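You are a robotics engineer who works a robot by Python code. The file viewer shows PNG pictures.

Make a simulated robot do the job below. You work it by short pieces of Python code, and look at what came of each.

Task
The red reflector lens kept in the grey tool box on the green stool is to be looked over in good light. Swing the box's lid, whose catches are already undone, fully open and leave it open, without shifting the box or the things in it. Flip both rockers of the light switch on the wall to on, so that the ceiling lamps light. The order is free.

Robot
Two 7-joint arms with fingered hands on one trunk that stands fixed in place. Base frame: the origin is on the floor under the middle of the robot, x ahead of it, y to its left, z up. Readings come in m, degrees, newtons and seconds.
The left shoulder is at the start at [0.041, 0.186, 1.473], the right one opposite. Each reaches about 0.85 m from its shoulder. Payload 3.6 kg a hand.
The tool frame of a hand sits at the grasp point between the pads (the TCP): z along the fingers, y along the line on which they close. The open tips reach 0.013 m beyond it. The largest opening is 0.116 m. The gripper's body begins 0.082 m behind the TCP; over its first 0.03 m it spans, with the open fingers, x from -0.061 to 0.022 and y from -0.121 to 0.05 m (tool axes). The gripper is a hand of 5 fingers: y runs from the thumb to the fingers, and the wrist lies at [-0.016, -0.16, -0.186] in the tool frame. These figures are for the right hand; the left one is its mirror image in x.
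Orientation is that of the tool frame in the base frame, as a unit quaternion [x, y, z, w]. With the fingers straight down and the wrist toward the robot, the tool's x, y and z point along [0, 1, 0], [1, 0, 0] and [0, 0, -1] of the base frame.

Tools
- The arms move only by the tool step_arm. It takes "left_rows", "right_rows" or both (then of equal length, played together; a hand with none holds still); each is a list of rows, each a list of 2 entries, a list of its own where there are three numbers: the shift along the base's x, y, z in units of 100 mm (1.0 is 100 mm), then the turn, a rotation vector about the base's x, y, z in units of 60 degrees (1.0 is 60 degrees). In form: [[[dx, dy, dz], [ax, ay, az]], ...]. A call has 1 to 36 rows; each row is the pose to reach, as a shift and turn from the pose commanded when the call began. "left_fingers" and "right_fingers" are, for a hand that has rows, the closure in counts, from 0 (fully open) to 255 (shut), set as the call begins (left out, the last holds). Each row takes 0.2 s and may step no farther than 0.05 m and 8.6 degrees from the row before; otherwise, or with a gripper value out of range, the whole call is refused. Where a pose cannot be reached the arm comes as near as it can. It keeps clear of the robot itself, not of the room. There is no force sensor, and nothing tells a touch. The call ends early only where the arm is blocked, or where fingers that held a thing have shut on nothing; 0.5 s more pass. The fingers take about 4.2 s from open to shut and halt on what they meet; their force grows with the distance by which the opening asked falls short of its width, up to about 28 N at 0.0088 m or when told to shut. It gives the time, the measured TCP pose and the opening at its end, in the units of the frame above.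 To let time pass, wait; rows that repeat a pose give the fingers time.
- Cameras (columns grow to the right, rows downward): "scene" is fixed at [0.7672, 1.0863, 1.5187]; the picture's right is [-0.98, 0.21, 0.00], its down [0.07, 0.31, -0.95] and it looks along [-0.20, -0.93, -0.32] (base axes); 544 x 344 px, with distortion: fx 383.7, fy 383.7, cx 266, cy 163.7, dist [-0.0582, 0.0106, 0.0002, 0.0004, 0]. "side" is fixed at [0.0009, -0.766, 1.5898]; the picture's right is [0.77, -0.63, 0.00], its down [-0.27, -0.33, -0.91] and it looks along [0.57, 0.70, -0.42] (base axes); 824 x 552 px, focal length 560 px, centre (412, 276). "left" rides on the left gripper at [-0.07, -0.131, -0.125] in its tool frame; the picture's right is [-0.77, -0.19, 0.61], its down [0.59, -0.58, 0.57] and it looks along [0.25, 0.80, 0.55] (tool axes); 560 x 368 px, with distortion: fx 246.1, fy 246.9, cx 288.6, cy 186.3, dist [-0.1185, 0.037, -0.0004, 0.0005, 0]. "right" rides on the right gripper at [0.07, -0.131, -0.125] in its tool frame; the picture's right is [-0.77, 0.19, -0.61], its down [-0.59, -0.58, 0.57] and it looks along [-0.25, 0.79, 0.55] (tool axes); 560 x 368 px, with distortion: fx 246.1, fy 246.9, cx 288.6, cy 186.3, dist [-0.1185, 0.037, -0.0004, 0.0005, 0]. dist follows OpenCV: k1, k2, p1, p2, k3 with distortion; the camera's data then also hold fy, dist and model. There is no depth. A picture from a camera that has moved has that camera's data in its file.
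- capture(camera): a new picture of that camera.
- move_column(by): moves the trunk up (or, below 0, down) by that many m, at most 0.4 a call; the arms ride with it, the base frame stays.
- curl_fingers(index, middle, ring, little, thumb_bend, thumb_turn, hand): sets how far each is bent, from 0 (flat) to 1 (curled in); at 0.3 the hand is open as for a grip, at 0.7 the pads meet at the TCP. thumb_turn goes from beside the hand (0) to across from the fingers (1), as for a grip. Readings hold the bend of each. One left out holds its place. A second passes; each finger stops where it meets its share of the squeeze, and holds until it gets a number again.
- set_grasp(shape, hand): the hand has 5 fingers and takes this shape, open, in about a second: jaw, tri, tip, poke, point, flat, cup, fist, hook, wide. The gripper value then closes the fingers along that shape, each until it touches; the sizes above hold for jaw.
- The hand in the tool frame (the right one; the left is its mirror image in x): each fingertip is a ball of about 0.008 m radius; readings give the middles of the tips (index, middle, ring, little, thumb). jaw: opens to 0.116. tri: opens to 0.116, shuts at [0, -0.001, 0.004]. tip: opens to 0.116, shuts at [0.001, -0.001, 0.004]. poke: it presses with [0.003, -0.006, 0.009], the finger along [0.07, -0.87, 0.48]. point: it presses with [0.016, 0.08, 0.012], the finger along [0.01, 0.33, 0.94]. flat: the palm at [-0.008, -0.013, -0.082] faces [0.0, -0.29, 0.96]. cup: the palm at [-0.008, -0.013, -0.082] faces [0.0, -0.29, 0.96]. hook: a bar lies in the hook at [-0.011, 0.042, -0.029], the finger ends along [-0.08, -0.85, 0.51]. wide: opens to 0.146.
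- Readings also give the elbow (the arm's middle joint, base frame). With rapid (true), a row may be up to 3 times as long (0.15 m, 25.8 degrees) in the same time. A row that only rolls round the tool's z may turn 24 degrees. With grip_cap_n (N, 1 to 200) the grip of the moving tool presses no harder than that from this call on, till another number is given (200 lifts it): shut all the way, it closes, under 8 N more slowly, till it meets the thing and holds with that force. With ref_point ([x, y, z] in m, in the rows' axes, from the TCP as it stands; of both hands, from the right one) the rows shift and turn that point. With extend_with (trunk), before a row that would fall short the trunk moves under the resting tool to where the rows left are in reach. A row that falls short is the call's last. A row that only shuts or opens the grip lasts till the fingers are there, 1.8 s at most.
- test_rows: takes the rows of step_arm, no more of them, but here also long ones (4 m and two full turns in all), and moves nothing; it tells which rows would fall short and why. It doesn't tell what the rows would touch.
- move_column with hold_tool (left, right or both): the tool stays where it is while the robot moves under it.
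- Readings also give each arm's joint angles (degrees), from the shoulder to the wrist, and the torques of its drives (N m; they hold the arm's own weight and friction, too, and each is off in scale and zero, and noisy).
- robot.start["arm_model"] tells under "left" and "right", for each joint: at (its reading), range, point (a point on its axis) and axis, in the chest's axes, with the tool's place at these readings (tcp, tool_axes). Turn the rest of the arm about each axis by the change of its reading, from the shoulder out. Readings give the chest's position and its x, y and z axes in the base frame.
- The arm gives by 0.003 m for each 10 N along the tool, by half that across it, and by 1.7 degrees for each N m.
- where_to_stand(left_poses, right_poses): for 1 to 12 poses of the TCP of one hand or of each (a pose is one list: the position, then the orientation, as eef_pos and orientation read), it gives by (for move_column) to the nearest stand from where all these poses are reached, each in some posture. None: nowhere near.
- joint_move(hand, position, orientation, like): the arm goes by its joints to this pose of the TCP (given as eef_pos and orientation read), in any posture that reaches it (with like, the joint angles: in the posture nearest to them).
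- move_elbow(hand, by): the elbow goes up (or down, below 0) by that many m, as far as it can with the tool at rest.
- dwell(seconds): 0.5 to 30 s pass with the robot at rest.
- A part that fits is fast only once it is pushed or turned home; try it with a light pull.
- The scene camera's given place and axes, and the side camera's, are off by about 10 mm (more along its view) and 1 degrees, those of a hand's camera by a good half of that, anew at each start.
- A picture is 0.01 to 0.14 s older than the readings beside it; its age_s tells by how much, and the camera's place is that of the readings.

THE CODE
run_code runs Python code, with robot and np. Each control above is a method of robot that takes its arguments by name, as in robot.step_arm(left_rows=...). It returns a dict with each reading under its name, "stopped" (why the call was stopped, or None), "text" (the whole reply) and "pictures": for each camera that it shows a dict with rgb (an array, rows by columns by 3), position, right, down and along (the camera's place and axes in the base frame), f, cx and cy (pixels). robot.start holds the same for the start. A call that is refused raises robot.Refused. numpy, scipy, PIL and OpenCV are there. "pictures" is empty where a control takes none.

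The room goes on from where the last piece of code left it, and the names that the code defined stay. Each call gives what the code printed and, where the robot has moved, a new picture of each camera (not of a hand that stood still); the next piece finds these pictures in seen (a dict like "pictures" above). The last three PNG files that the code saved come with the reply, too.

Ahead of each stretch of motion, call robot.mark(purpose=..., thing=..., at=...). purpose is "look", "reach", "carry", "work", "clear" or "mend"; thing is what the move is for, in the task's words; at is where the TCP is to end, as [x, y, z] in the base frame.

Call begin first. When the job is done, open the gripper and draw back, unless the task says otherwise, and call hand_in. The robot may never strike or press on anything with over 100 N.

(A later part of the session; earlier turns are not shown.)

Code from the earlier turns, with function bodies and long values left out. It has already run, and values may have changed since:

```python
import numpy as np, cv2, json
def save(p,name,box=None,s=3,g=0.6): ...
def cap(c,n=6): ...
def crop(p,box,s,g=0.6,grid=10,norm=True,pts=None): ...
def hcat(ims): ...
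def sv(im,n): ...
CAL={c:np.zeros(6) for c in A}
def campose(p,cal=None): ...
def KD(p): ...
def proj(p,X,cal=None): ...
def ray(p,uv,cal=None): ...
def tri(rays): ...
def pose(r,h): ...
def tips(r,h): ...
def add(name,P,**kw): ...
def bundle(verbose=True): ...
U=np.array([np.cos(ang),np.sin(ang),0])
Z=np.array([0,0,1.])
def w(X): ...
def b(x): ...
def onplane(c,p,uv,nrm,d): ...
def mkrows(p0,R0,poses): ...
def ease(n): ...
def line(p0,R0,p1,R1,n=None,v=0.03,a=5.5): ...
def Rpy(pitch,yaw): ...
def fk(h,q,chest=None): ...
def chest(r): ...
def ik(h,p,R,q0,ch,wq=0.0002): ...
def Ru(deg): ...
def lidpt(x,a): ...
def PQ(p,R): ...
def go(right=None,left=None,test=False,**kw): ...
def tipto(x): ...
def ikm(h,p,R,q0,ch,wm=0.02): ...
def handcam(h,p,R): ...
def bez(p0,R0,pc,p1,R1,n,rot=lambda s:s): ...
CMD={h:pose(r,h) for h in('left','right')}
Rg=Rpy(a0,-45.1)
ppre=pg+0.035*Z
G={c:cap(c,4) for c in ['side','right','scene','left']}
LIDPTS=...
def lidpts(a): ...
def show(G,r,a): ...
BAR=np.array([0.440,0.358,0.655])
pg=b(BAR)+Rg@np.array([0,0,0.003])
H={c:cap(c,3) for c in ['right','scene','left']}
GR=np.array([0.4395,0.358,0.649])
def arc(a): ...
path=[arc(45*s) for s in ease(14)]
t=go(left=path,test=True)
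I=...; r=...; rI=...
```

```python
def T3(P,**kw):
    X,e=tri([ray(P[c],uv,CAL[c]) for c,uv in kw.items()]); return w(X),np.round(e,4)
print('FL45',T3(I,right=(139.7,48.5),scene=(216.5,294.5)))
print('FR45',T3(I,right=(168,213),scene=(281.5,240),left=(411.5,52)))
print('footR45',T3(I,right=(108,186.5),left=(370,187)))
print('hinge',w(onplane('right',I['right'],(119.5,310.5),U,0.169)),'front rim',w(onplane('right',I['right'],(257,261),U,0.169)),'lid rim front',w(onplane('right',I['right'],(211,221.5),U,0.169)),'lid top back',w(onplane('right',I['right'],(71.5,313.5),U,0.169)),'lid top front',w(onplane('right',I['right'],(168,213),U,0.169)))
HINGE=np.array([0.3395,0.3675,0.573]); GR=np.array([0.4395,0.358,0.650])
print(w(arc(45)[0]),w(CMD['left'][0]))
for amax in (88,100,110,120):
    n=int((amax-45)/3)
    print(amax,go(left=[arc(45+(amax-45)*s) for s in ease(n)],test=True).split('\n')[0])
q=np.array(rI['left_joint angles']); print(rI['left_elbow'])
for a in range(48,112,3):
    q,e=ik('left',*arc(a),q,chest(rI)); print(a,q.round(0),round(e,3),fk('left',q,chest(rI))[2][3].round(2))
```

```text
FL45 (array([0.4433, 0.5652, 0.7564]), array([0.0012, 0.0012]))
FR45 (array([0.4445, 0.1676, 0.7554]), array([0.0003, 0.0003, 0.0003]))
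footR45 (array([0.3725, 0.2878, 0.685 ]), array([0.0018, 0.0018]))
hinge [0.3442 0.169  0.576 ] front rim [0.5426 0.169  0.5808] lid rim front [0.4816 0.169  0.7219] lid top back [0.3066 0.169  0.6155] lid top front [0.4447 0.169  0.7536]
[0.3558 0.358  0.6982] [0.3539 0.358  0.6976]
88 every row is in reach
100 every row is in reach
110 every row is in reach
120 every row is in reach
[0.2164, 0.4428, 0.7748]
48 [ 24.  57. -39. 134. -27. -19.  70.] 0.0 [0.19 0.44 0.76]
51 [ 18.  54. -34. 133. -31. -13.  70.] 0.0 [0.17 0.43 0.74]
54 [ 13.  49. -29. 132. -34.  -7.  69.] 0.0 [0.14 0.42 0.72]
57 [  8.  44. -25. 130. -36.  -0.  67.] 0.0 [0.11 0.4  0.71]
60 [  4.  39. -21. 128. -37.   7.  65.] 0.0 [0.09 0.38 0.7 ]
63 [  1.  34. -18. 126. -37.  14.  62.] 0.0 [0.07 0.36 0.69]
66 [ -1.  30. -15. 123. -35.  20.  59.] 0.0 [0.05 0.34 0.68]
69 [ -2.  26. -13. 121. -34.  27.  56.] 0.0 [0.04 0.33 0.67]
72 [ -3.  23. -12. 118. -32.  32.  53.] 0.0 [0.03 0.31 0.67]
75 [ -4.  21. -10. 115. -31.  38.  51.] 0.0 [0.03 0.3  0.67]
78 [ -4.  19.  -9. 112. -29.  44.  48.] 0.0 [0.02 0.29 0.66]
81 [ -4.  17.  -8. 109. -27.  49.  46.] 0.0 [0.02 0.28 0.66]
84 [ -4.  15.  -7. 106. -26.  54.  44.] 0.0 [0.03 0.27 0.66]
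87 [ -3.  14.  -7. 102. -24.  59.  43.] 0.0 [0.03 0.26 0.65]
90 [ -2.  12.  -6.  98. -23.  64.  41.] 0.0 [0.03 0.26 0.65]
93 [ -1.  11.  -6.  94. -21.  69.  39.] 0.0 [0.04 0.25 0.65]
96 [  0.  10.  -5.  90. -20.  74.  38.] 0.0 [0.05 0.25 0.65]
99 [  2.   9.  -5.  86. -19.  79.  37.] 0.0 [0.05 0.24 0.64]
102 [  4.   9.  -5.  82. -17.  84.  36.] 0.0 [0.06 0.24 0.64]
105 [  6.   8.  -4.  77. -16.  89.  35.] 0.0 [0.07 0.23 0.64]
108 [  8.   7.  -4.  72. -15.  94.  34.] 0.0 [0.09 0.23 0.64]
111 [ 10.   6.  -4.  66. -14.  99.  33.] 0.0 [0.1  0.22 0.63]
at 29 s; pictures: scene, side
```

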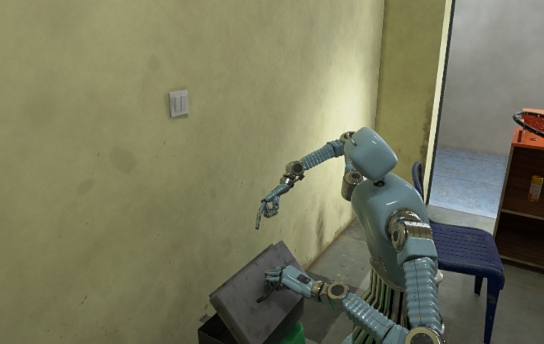

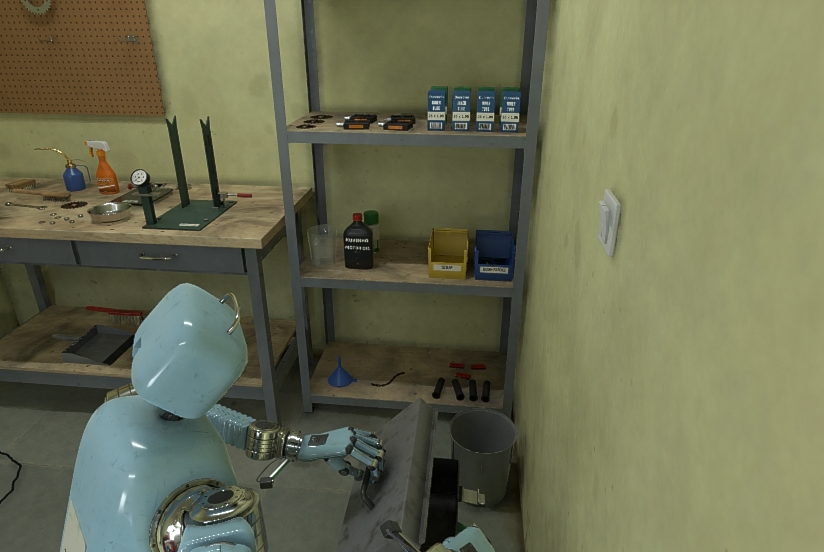

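```python
LIDPTS=[[n_,u_,z_] for n_ in (0.3385,0.542) for u_ in (0.168,0.566) for z_ in (0.625,0.574)]+[[0.4395,0.30,0.655],[0.4395,0.435,0.655],[0.4395,0.2875,0.626],[0.4395,0.4475,0.626]]
path=[arc(45+44*s) for s in ease(15)]
t=go(left=path,test=True); print(t)
if 'every row' in t:
    r=go(left=path); print(r['left_finger_gap'],r['left_fingertips'],r['left_elbow'],r['chest position']); rJ=r
    J={c:cap(c,3) for c in ['right','scene','left','side']}
    show(J,r,89)
```

```text
every row is in reach
left fingertips at the last pose, as now bent (base frame): [[0.438, 0.057, 0.676], [0.451, 0.07, 0.676], [0.461, 0.084, 0.686], [0.461, 0.107, 0.688], [0.441, 0.065, 0.666]]
left tcp(w) [0.2608 0.3585 0.6744] err [-0.0035  0.0005  0.0001] 0.85 q [-3.1, 11.6, -4.9, 99.9, -25.1, 62.9, 42.4] tq [1.3, 1.66, 1.33, 6.26, 0.15, 0.04, 0.09] bend [0.72, 0.72, 0.7, 0.71, 0.64, 1.0]
0.0054 [[-0.0087, 0.0001, 0.0038], [0.0103, 0.0026, 0.0036], [0.0286, 0.008, 0.0003], [0.0443, 0.0087, -0.0166], [-0.0002, -0.0087, 0.0015]] [0.0298, 0.2537, 0.6535] [0.1043, 0.0009, 0.9519]
at 33 s; pictures: scene, left, side, a.png, b.png, c.png
```

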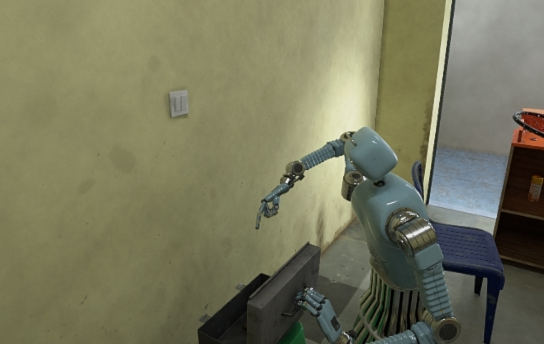

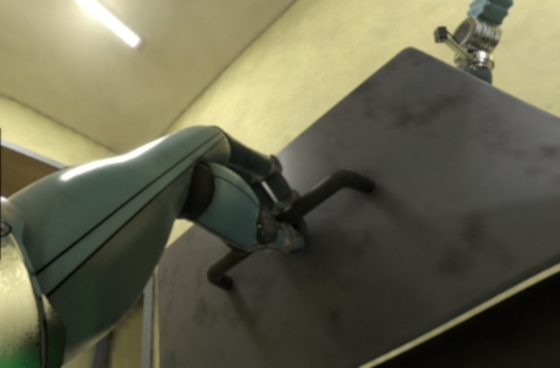

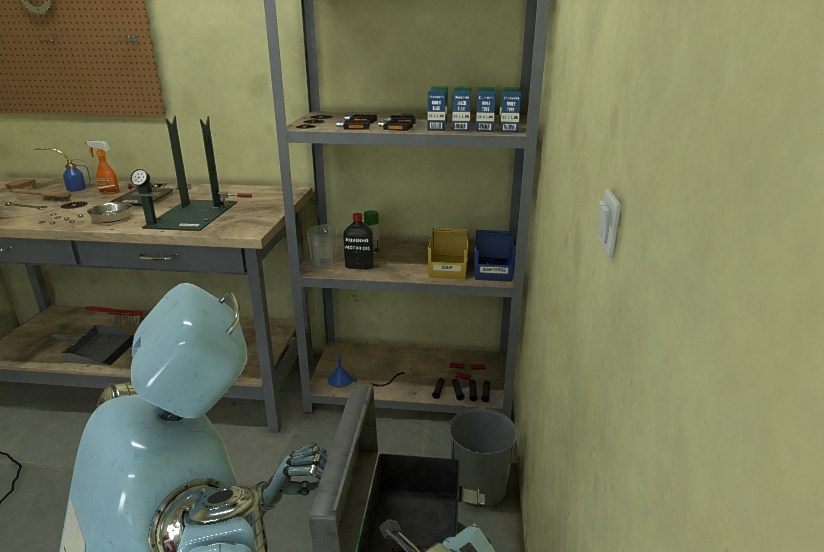

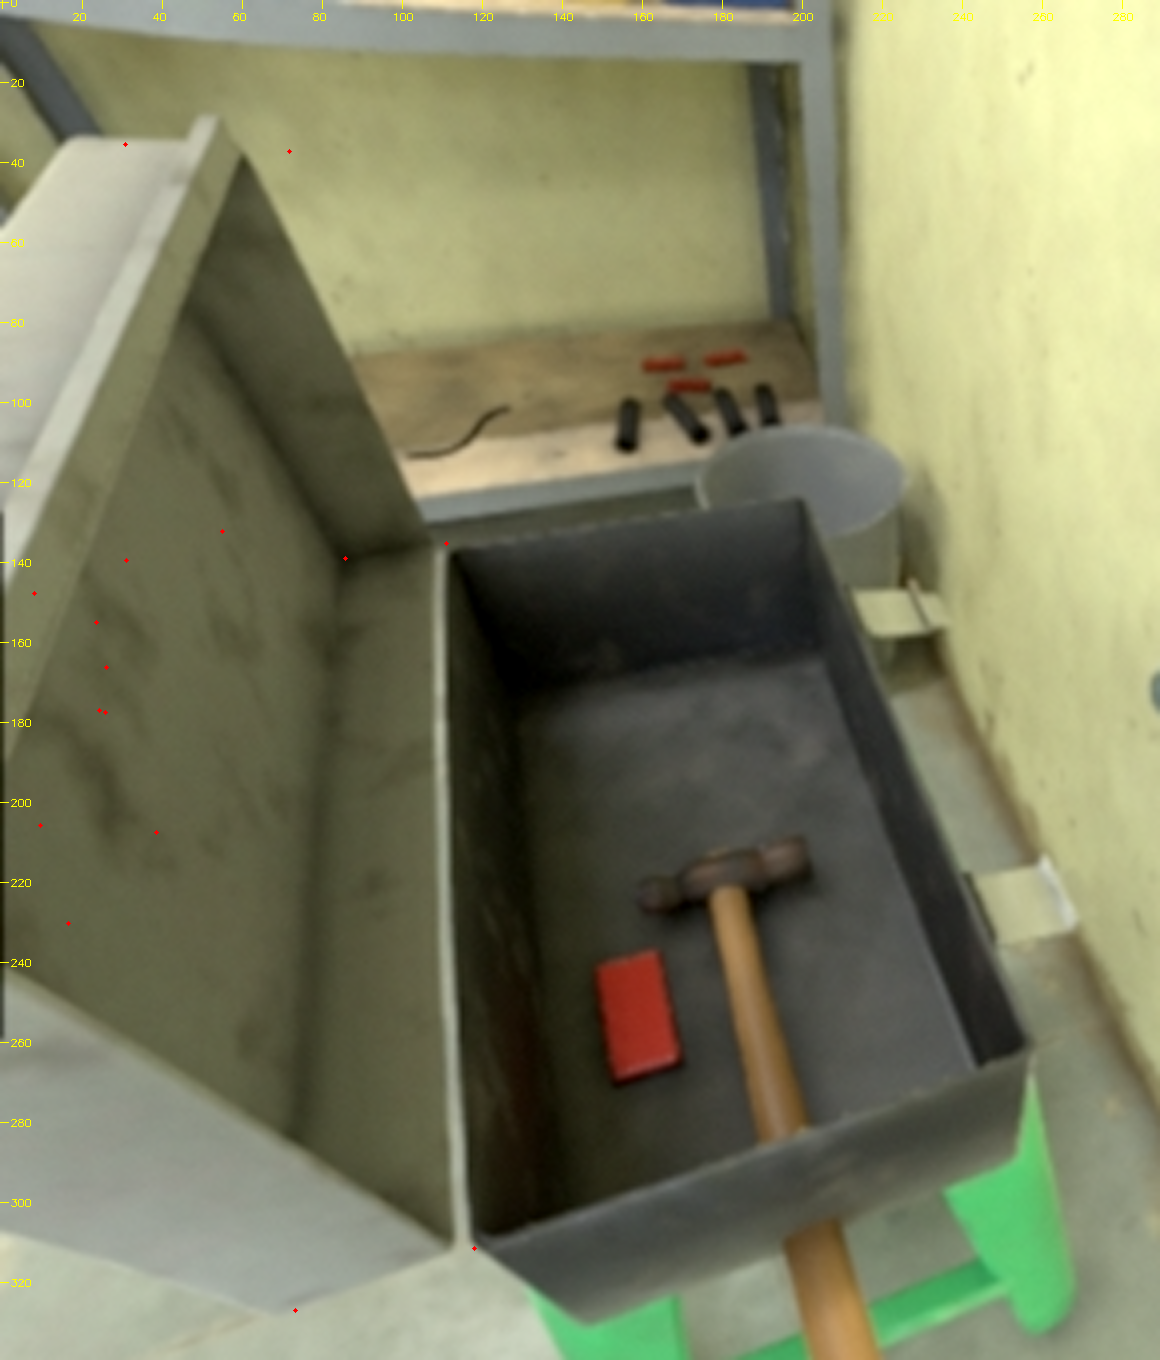

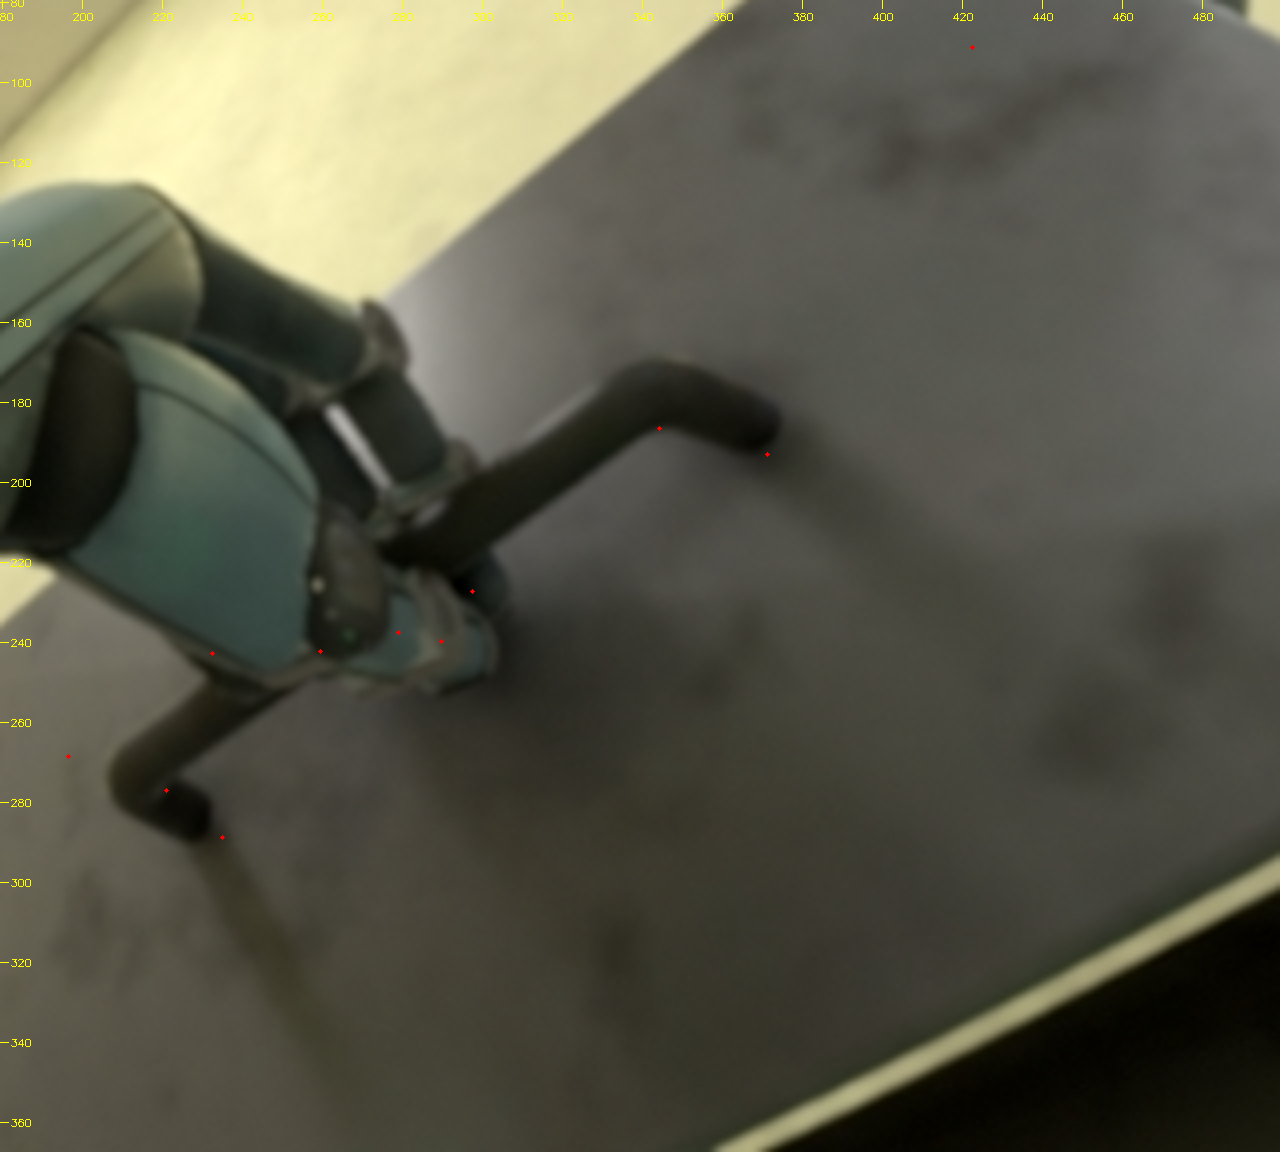

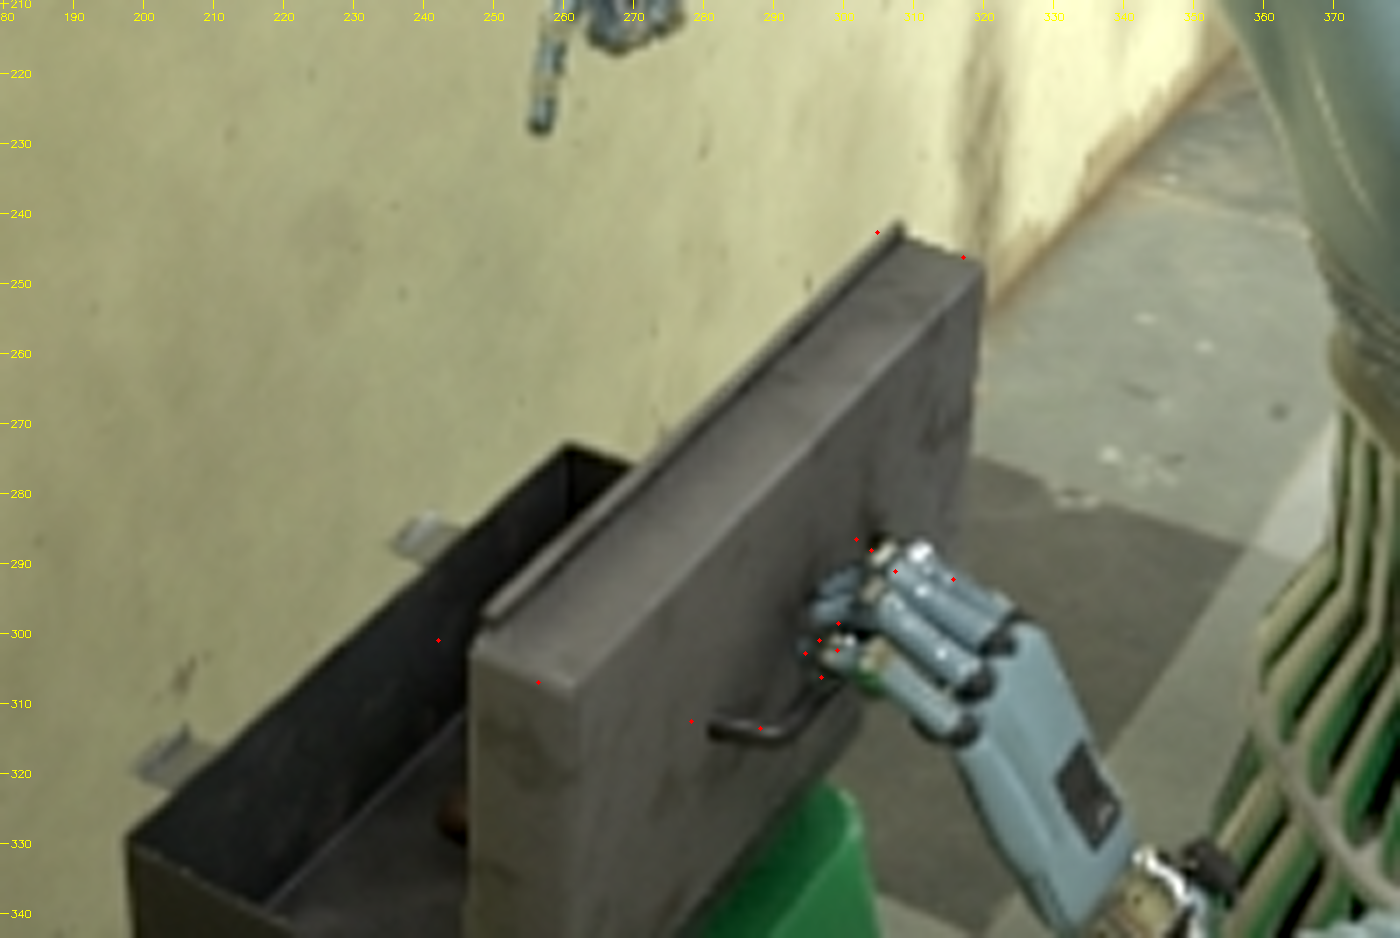

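```python
def lidang(P,**kw):
    X=w(tri([ray(P[c],uv,CAL[c]) for c,uv in kw.items()])[0]) if len(kw)>1 else None
    d=X-np.array([0.3375,0,0.573]); return X,np.hypot(d[0],d[2]),np.degrees(np.arctan2(d[2],d[0])-np.arctan2(0.051,0.2045))
print(lidang(J,right=(15.5,33.3),scene=(261.5,308)))
r=go(left=[arc(89)],left_fingers=120); print(r['left_finger_gap'],w(tips(r,'left')))
path=[arc(89+11*s) for s in ease(9)]
r=go(left=path); print(r['left_finger_gap'],w(tips(r,'left')),r['left_elbow']); rK=r
K={c:cap(c,3) for c in ['right','scene','left','side']}
show(K,r,100)
sv(hcat([crop(J['side'],(250,370,400,552),5,g=0.8),crop(K['side'],(250,370,400,552),5,g=0.8,pts=proj(K['side'],np.vstack([lidpts(100),tips(r,'left')]),CAL['side']))]),'a.png')
```

```text
(array([0.2754, 0.5641, 0.7786]), np.float64(0.21479401233826234), np.float64(92.79486594487615))
left tcp(w) [0.2636 0.3602 0.6756] err [-0.0006  0.0022  0.0013] 0.24 q [-2.6, 11.9, -5.2, 99.7, -24.8, 62.6, 42.8] tq [1.68, 2.12, 1.9, 7.32, 0.34, 0.66, -0.22] bend [0.48, 0.49, 0.49, 0.49, 0.48, 1.0]
0.0632 [[0.2756 0.351  0.7141]
 [0.2751 0.3697 0.7132]
 [0.2707 0.3886 0.7134]
 [0.2545 0.404  0.7187]
 [0.2607 0.3606 0.6354]]
left tcp(w) [0.2455 0.3582 0.6591] err [-0.0008  0.0002  0.001 ] 0.29 q [2.7, 12.9, -9.0, 84.4, -13.5, 79.4, 32.8] tq [2.35, 2.69, 2.41, 7.63, 0.32, 0.53, -0.2] bend [0.49, 0.49, 0.49, 0.49, 0.48, 1.0]
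0.0627 [[0.2509 0.3485 0.6988]
 [0.2496 0.3678 0.6982]
 [0.2452 0.3867 0.6975]
 [0.2282 0.4021 0.6996]
 [0.2504 0.3585 0.6191]] [0.058, 0.2537, 0.6464]
at 37 s; pictures: scene, left, side, b.png, c.png, a.png
```

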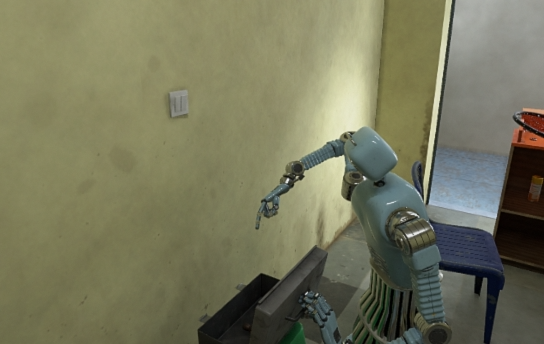

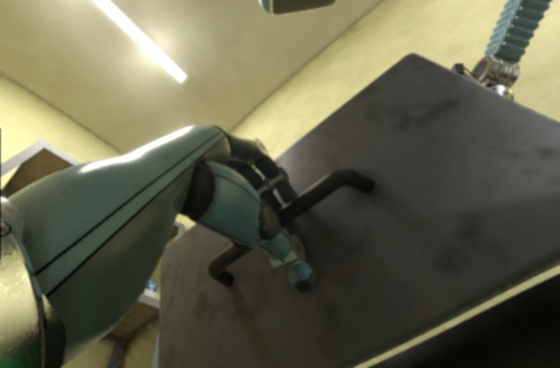

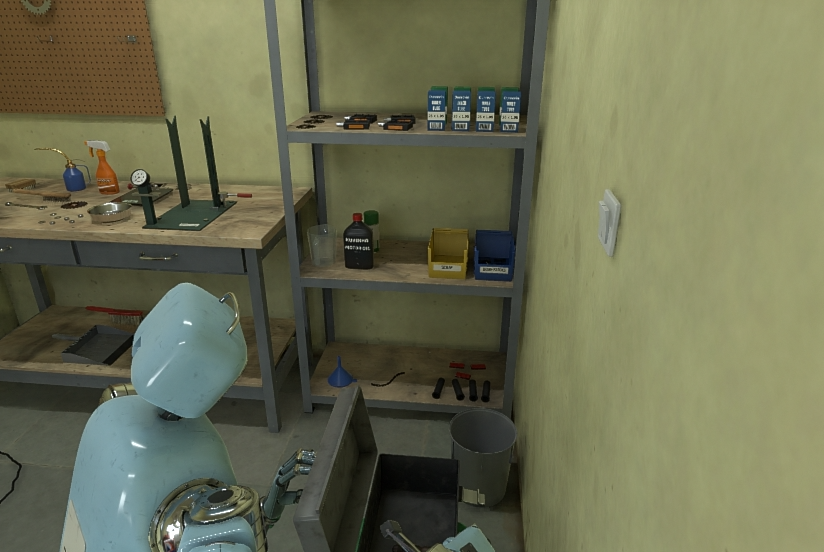

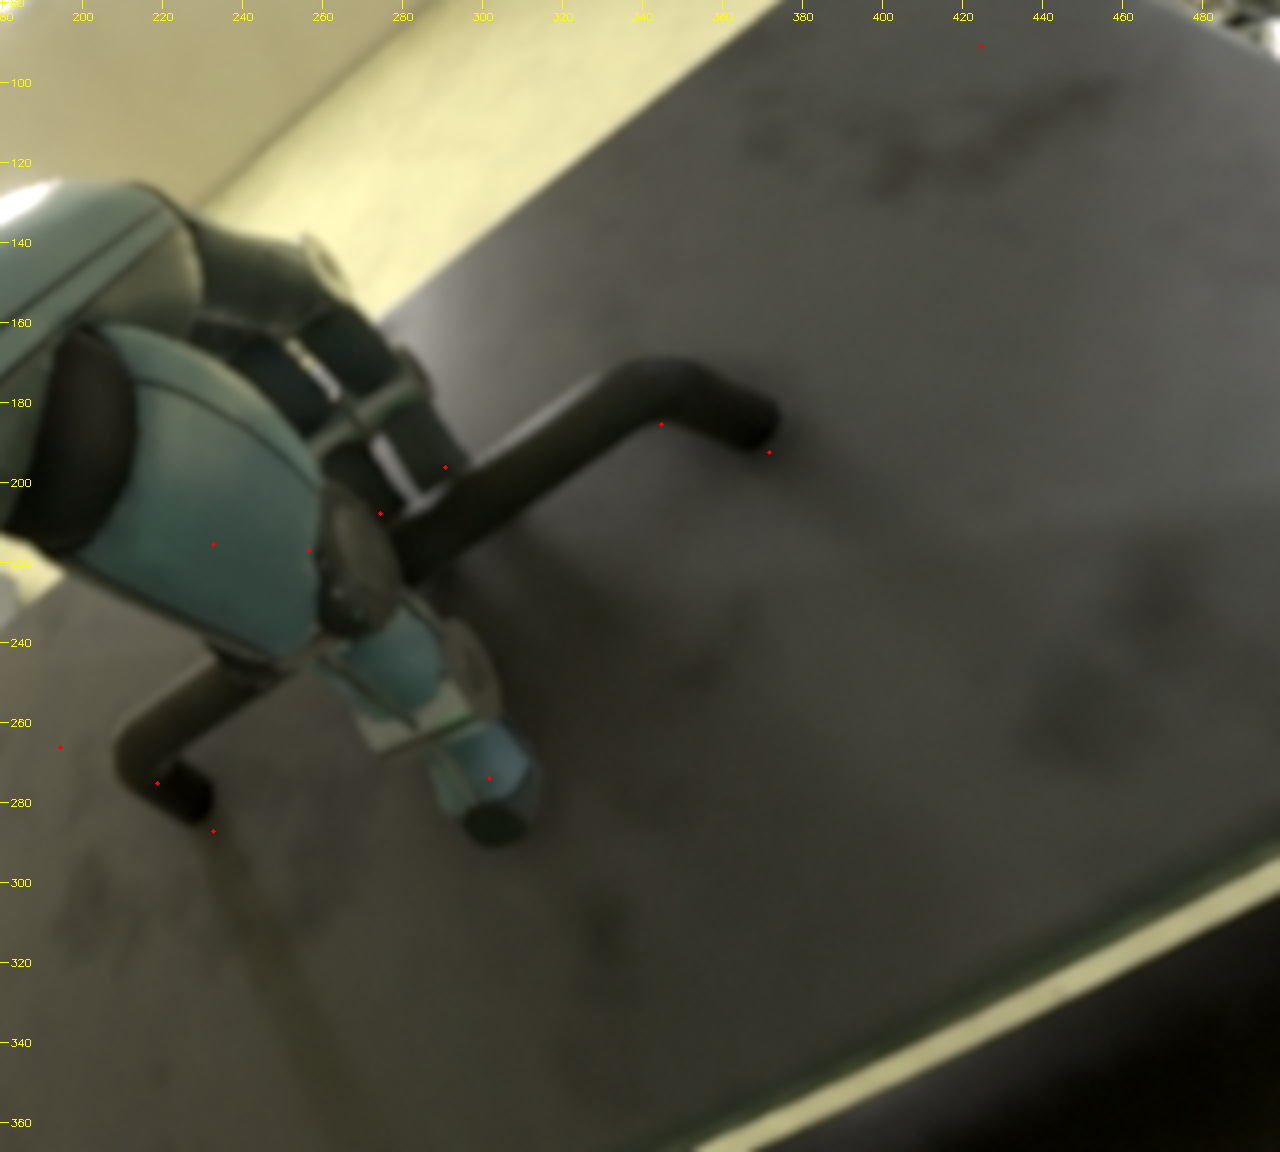

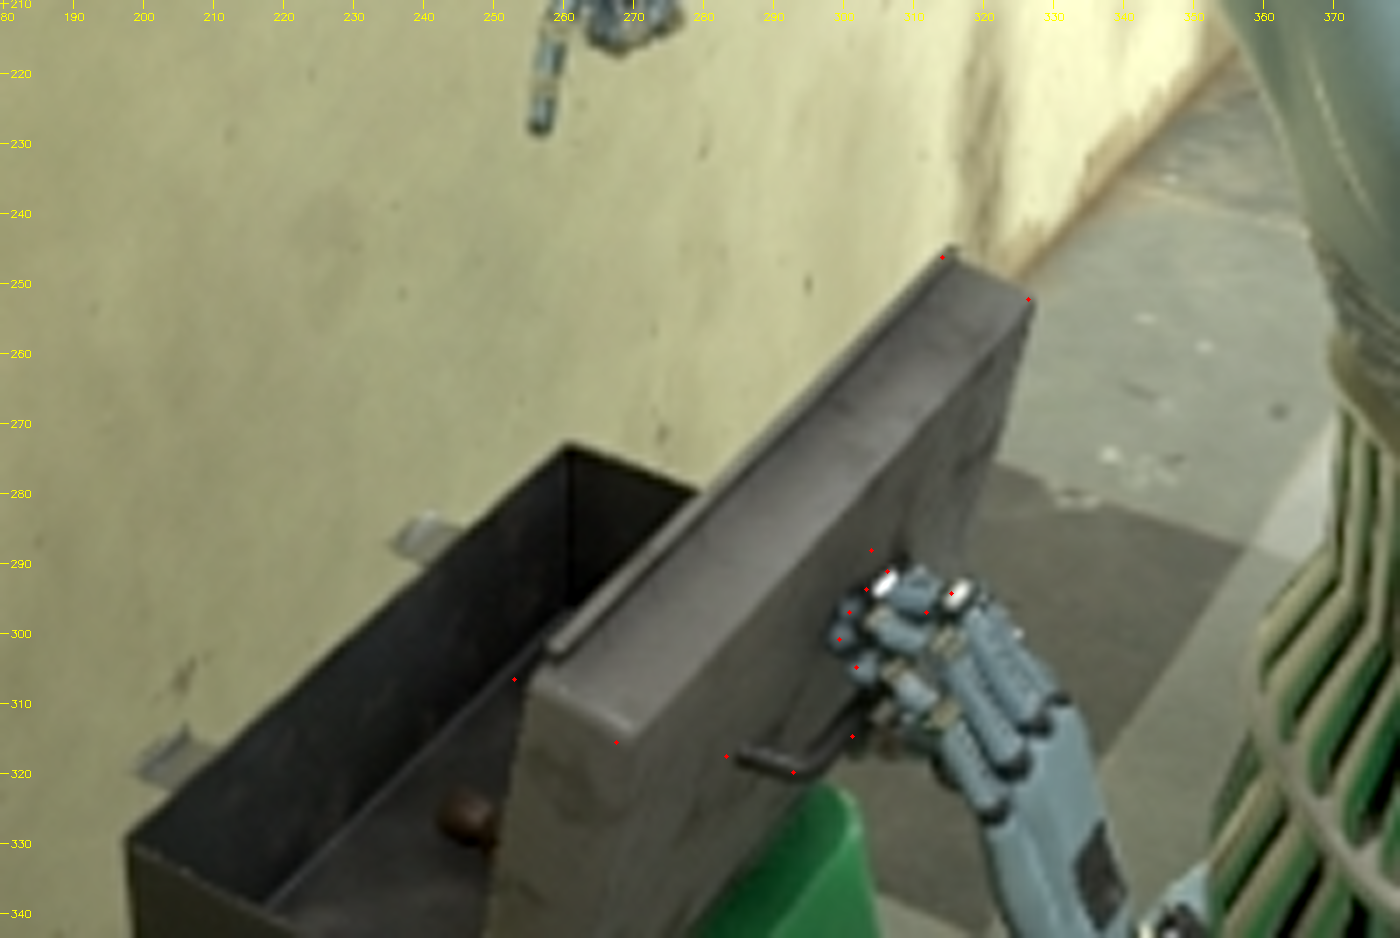

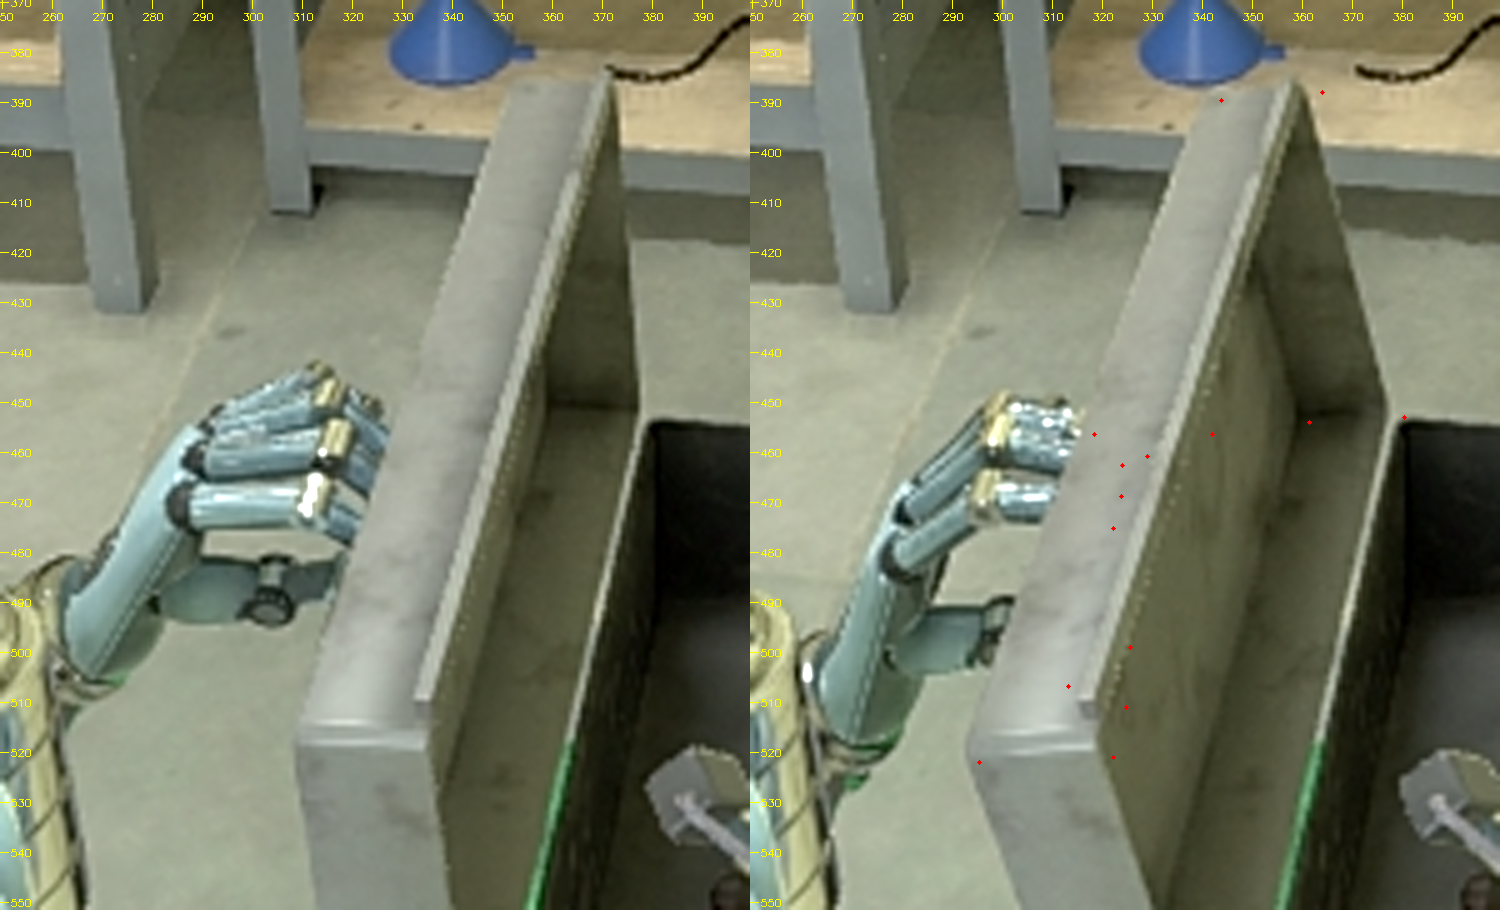

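```python
print(lidang(K,side=(293,520.5),scene=(327.5,252.3)),lidang(J,side=(308.7,518),scene=(320.3,247.3)))
def arc2(a): return (lidpt(GR,a),Ru(100+(a-100)*0.6)@Rg)
path=[arc2(100+13*s) for s in ease(11)]
t=go(left=path,test=True); print(t)
if 'every row' in t:
    robot.mark(purpose='work',thing="tool box's lid",at=list(map(float,path[-1][0])))
    r=go(left=path,left_fingers=95); print(r['left_finger_gap'],w(tips(r,'left')),r['left_elbow']); rL=r
    L={c:cap(c,3) for c in ['right','scene','left','side']}
    show(L,r,113)
    sv(hcat([crop(K['side'],(250,370,400,552),5,g=0.8),crop(L['side'],(250,370,400,552),5,g=0.8,pts=proj(L['side'],np.vstack([lidpts(113),tips(r,'left')]),CAL['side']))]),'a.png')
```

```text
(array([0.2483, 0.1691, 0.7654]), np.float64(0.21205704388479402), np.float64(100.85728855564864)) (array([0.2784, 0.1682, 0.7763]), np.float64(0.21166777677232088), np.float64(92.20506427082874))
every row is in reach
left fingertips at the last pose, as now bent (base frame): [[0.41, 0.084, 0.675], [0.422, 0.098, 0.675], [0.432, 0.113, 0.674], [0.431, 0.136, 0.674], [0.423, 0.083, 0.597]]
left tcp(w) [0.2309 0.3585 0.6353] err [0.0013 0.0005 0.0003] 0.56 q [8.6, 12.6, -11.7, 69.3, -7.9, 94.5, 28.0] tq [3.06, 3.02, 2.4, 6.38, 0.23, 0.76, -0.16] bend [0.45, 0.45, 0.45, 0.45, 0.44, 1.0]
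0.0748 [[0.2296 0.3501 0.6792]
 [0.2288 0.3688 0.6794]
 [0.2248 0.3867 0.6803]
 [0.2083 0.4018 0.6811]
 [0.2418 0.3589 0.5905]] [0.0945, 0.2505, 0.6416]
at 39 s; pictures: scene, left, side, b.png, c.png, a.png
```

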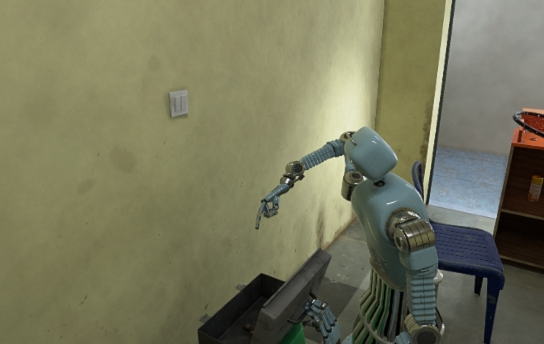

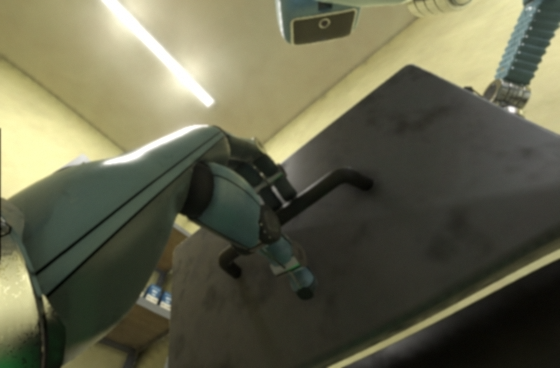

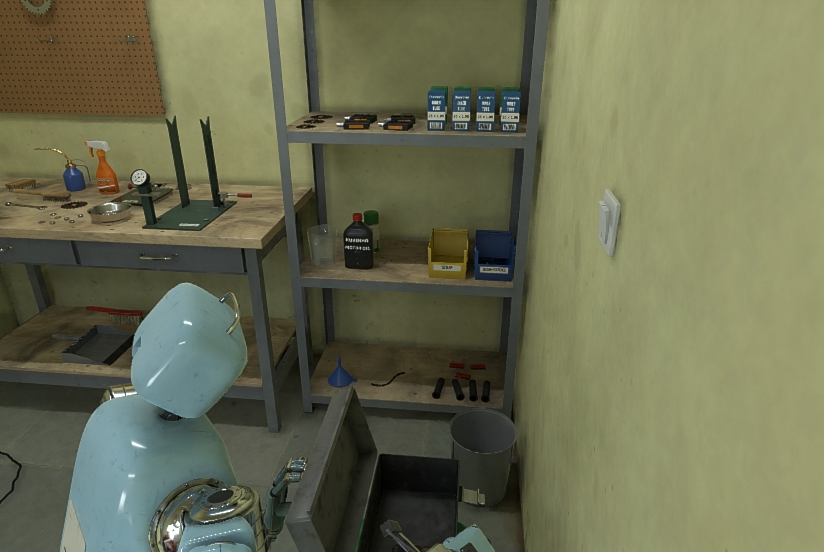

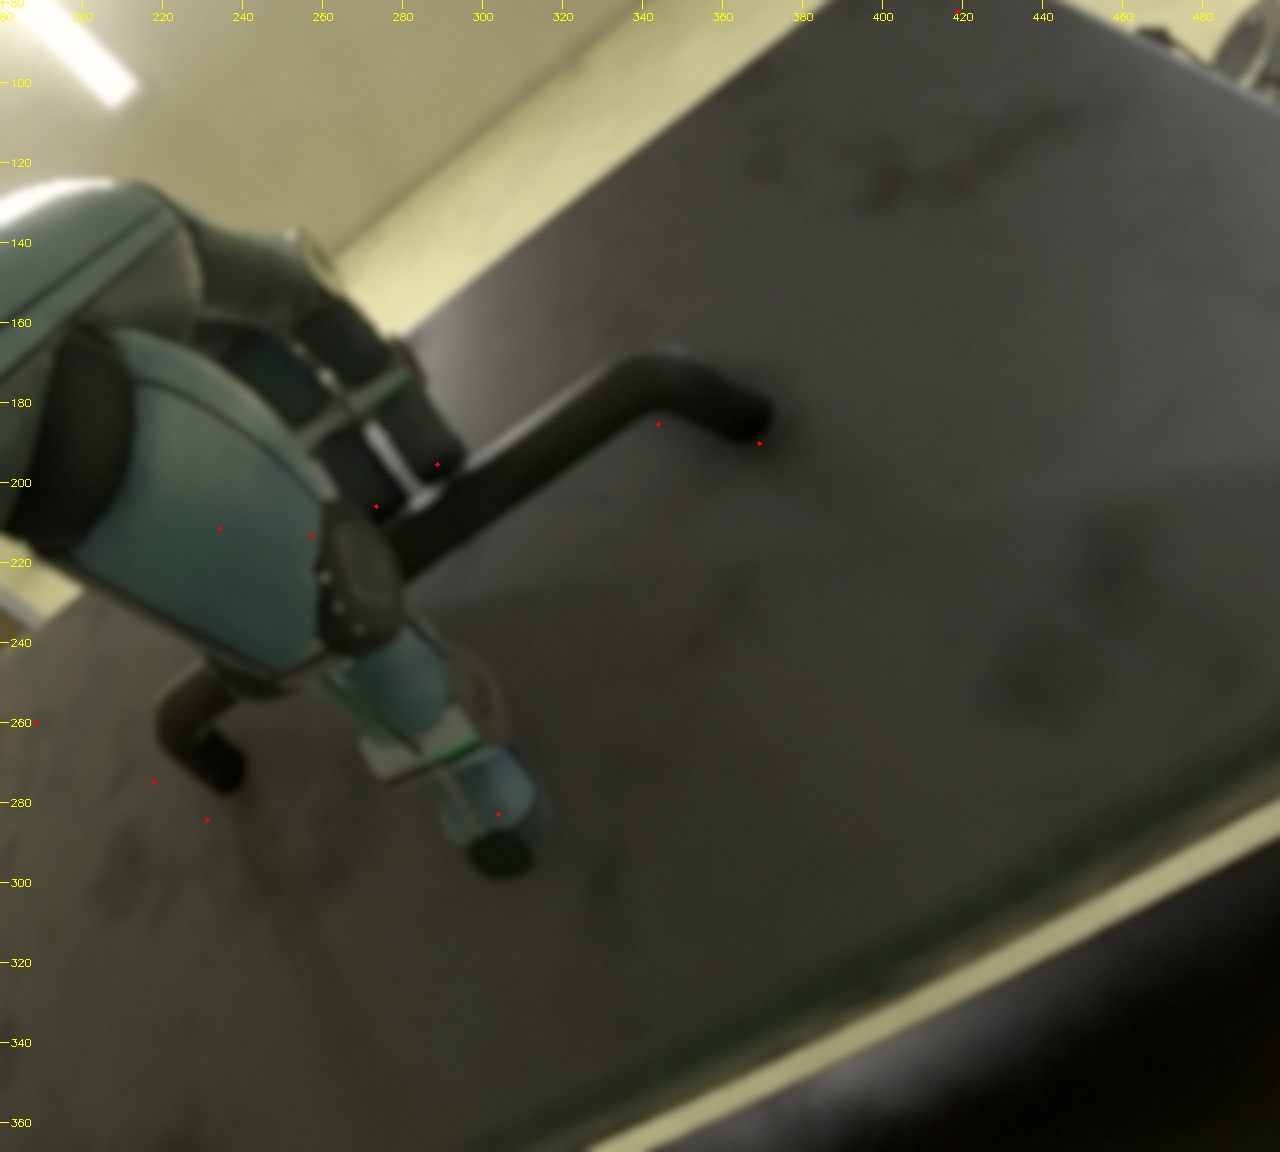

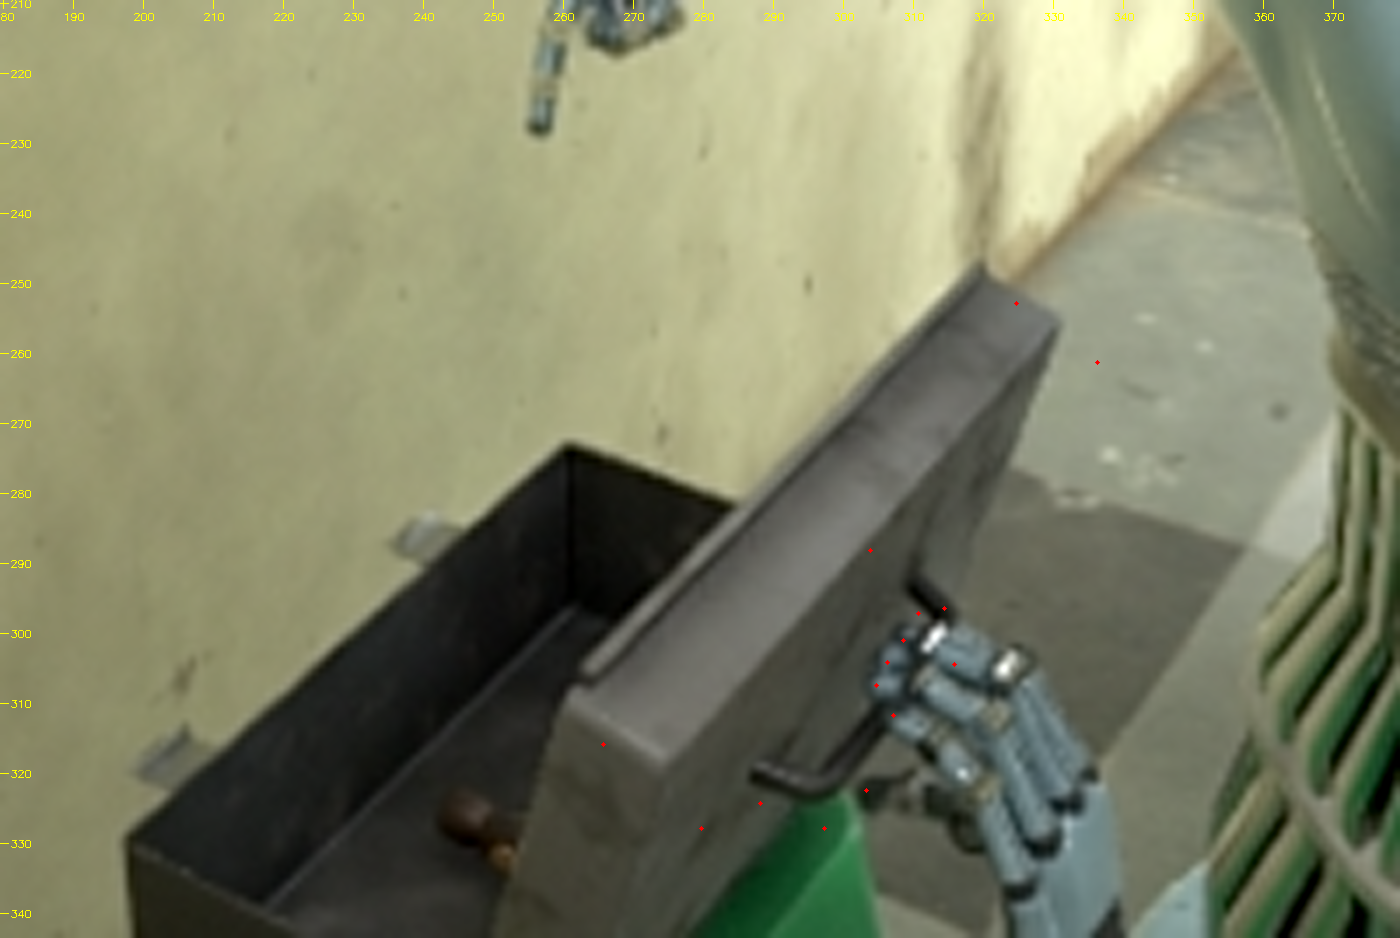

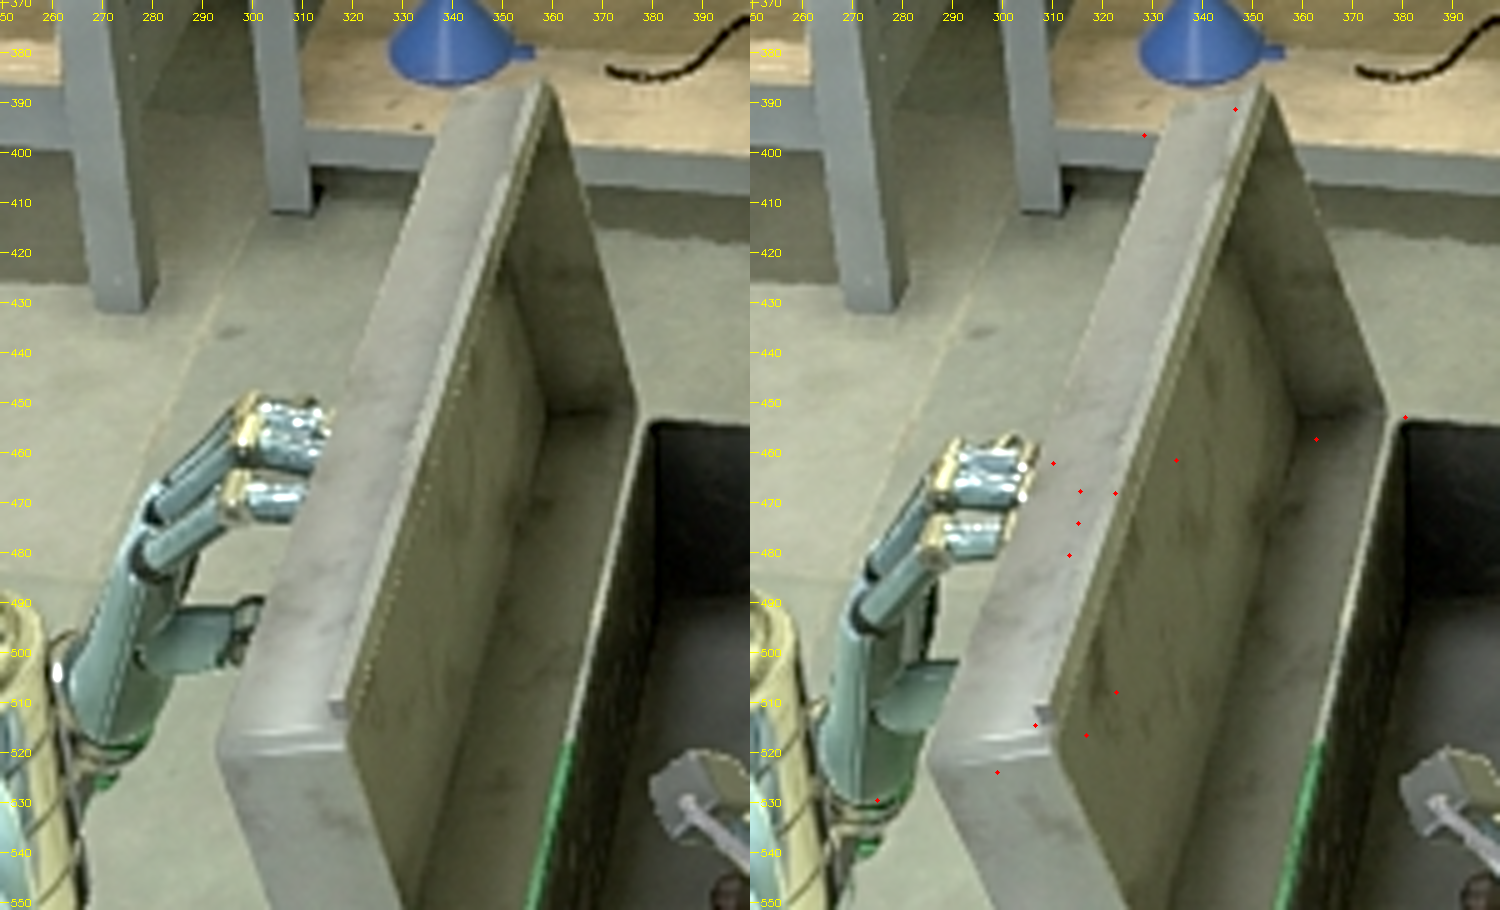

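```python
print(lidang(L,side=(285.3,522.5),scene=(331,255.3)))
p1=b([0.10,0.42,0.665]); R1=Rpy(70,-35)
path=bez(*CMD['left'],b([0.16,0.36,0.645]),p1,R1,11,rot=lambda s:s*s)
t=go(left=path,test=True); print(t)
print([w(p+R@np.array(rL['left_fingertips'][0])).round(3).tolist() for p,R in path])
if 'every row' in t:
    robot.mark(purpose='clear',thing="tool box's lid",at=list(map(float,p1)))
    r=go(left=path,left_fingers=0)
    r=robot.set_grasp(shape='jaw',hand='right'); print(r['text']); rM=r
    M={c:cap(c,4) for c in ['right','scene','left','side']}
    sv(hcat([crop(L['side'],(250,370,500,552),3,g=0.8),crop(M['side'],(250,370,500,552),3,g=0.8)]),'a.png')
    sv(hcat([crop(H['right'],(90,100,290,368),3,g=0.8,grid=20),crop(J['right'],(90,100,290,368),3,g=0.8,grid=20),crop(M['right'],(90,100,290,368),3,g=0.8,grid=20)]),'b.png')
    sv(hcat([crop(M['scene'],(180,210,380,344),5,g=0.8),crop(M['side'],(570,183,650,263),8)]),'c.png')
```

```text
(array([0.2334, 0.1696, 0.758 ]), np.float64(0.2122659290465467), np.float64(105.35190485671217))
every row is in reach
left fingertips at the last pose, as now bent (base frame): [[0.38, 0.208, 0.705], [0.39, 0.223, 0.706], [0.397, 0.24, 0.708], [0.394, 0.261, 0.717], [0.359, 0.232, 0.621]]
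[[0.225, 0.35, 0.679], [0.216, 0.35, 0.681], [0.204, 0.352, 0.683], [0.189, 0.356, 0.686], [0.174, 0.362, 0.689], [0.159, 0.371, 0.693], [0.146, 0.382, 0.697], [0.135, 0.393, 0.7], [0.127, 0.404, 0.703], [0.122, 0.412, 0.704], [0.12, 0.415, 0.705]]
left tcp(w) [0.1008 0.4202 0.6641] err [ 0.0008  0.0002 -0.0009] 0.53 q [-21.7, 31.2, 1.8, 103.6, -3.4, 65.8, 34.5] tq [-2.95, 5.79, 4.94, 6.67, 0.68, 1.3, -0.2] bend [0.3, 0.3, 0.3, 0.32, 0.3, 0.98]
t: 42.8
left_eef_pos: [0.3686, 0.2251, 0.6645]
left_orientation: [0.729, 0.378, 0.264, 0.506]
left_finger_gap: 0.116
left_shape: jaw
left_bend: [0.3, 0.3, 0.3, 0.32, 0.3, 0.98]
left_fingertips: [[-0.009, 0.0654, 0.004], [0.0086, 0.0649, 0.0048], [0.0277, 0.0657, -0.0009], [0.0436, 0.065, -0.0191], [-0.0003, -0.0669, 0.004]]
left_joint angles: [-21.7, 31.2, 1.8, 103.6, -3.3, 65.8, 34.4]
left_joint torques: [-2.66, 5.94, 5.03, 6.49, 0.58, 1.2, -0.17]
left_elbow: [-0.0503, 0.3494, 0.74]
right_eef_pos: [0.4391, -0.31, 0.7843]
right_orientation: [0.66, 0.708, 0.098, -0.229]
right_finger_gap: 0.1054
right_shape: jaw
right_bend: [0.3, 0.33, 0.39, 0.4, 0.36, 0.97]
right_fingertips: [[0.0082, 0.0655, 0.0056], [-0.0094, 0.0607, 0.0056], [-0.0277, 0.0544, 0.0031], [-0.0439, 0.0527, -0.0091], [0.0006, -0.0594, 0.006]]
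right_joint angles: [105.2, 137.6, -101.3, 133.1, -59.3, 31.4, -172.6]
right_joint torques: [3.24, 2.15, 4.32, -1.38, 0.39, -1.16, -0.14]
right_elbow: [0.0431, -0.4654, 1.0501]
trunk travel left (down, up): [-0.145, 0.617]
chest position: [0.1043, -0.0013, 0.9535]
chest axes: [[0.9384, 0.0, -0.3456], [0.0, 1.0, 0.0001], [0.3456, -0.0001, 0.9384]]
at 43 s; pictures: scene, right, left, side, a.png, b.png, c.png
```

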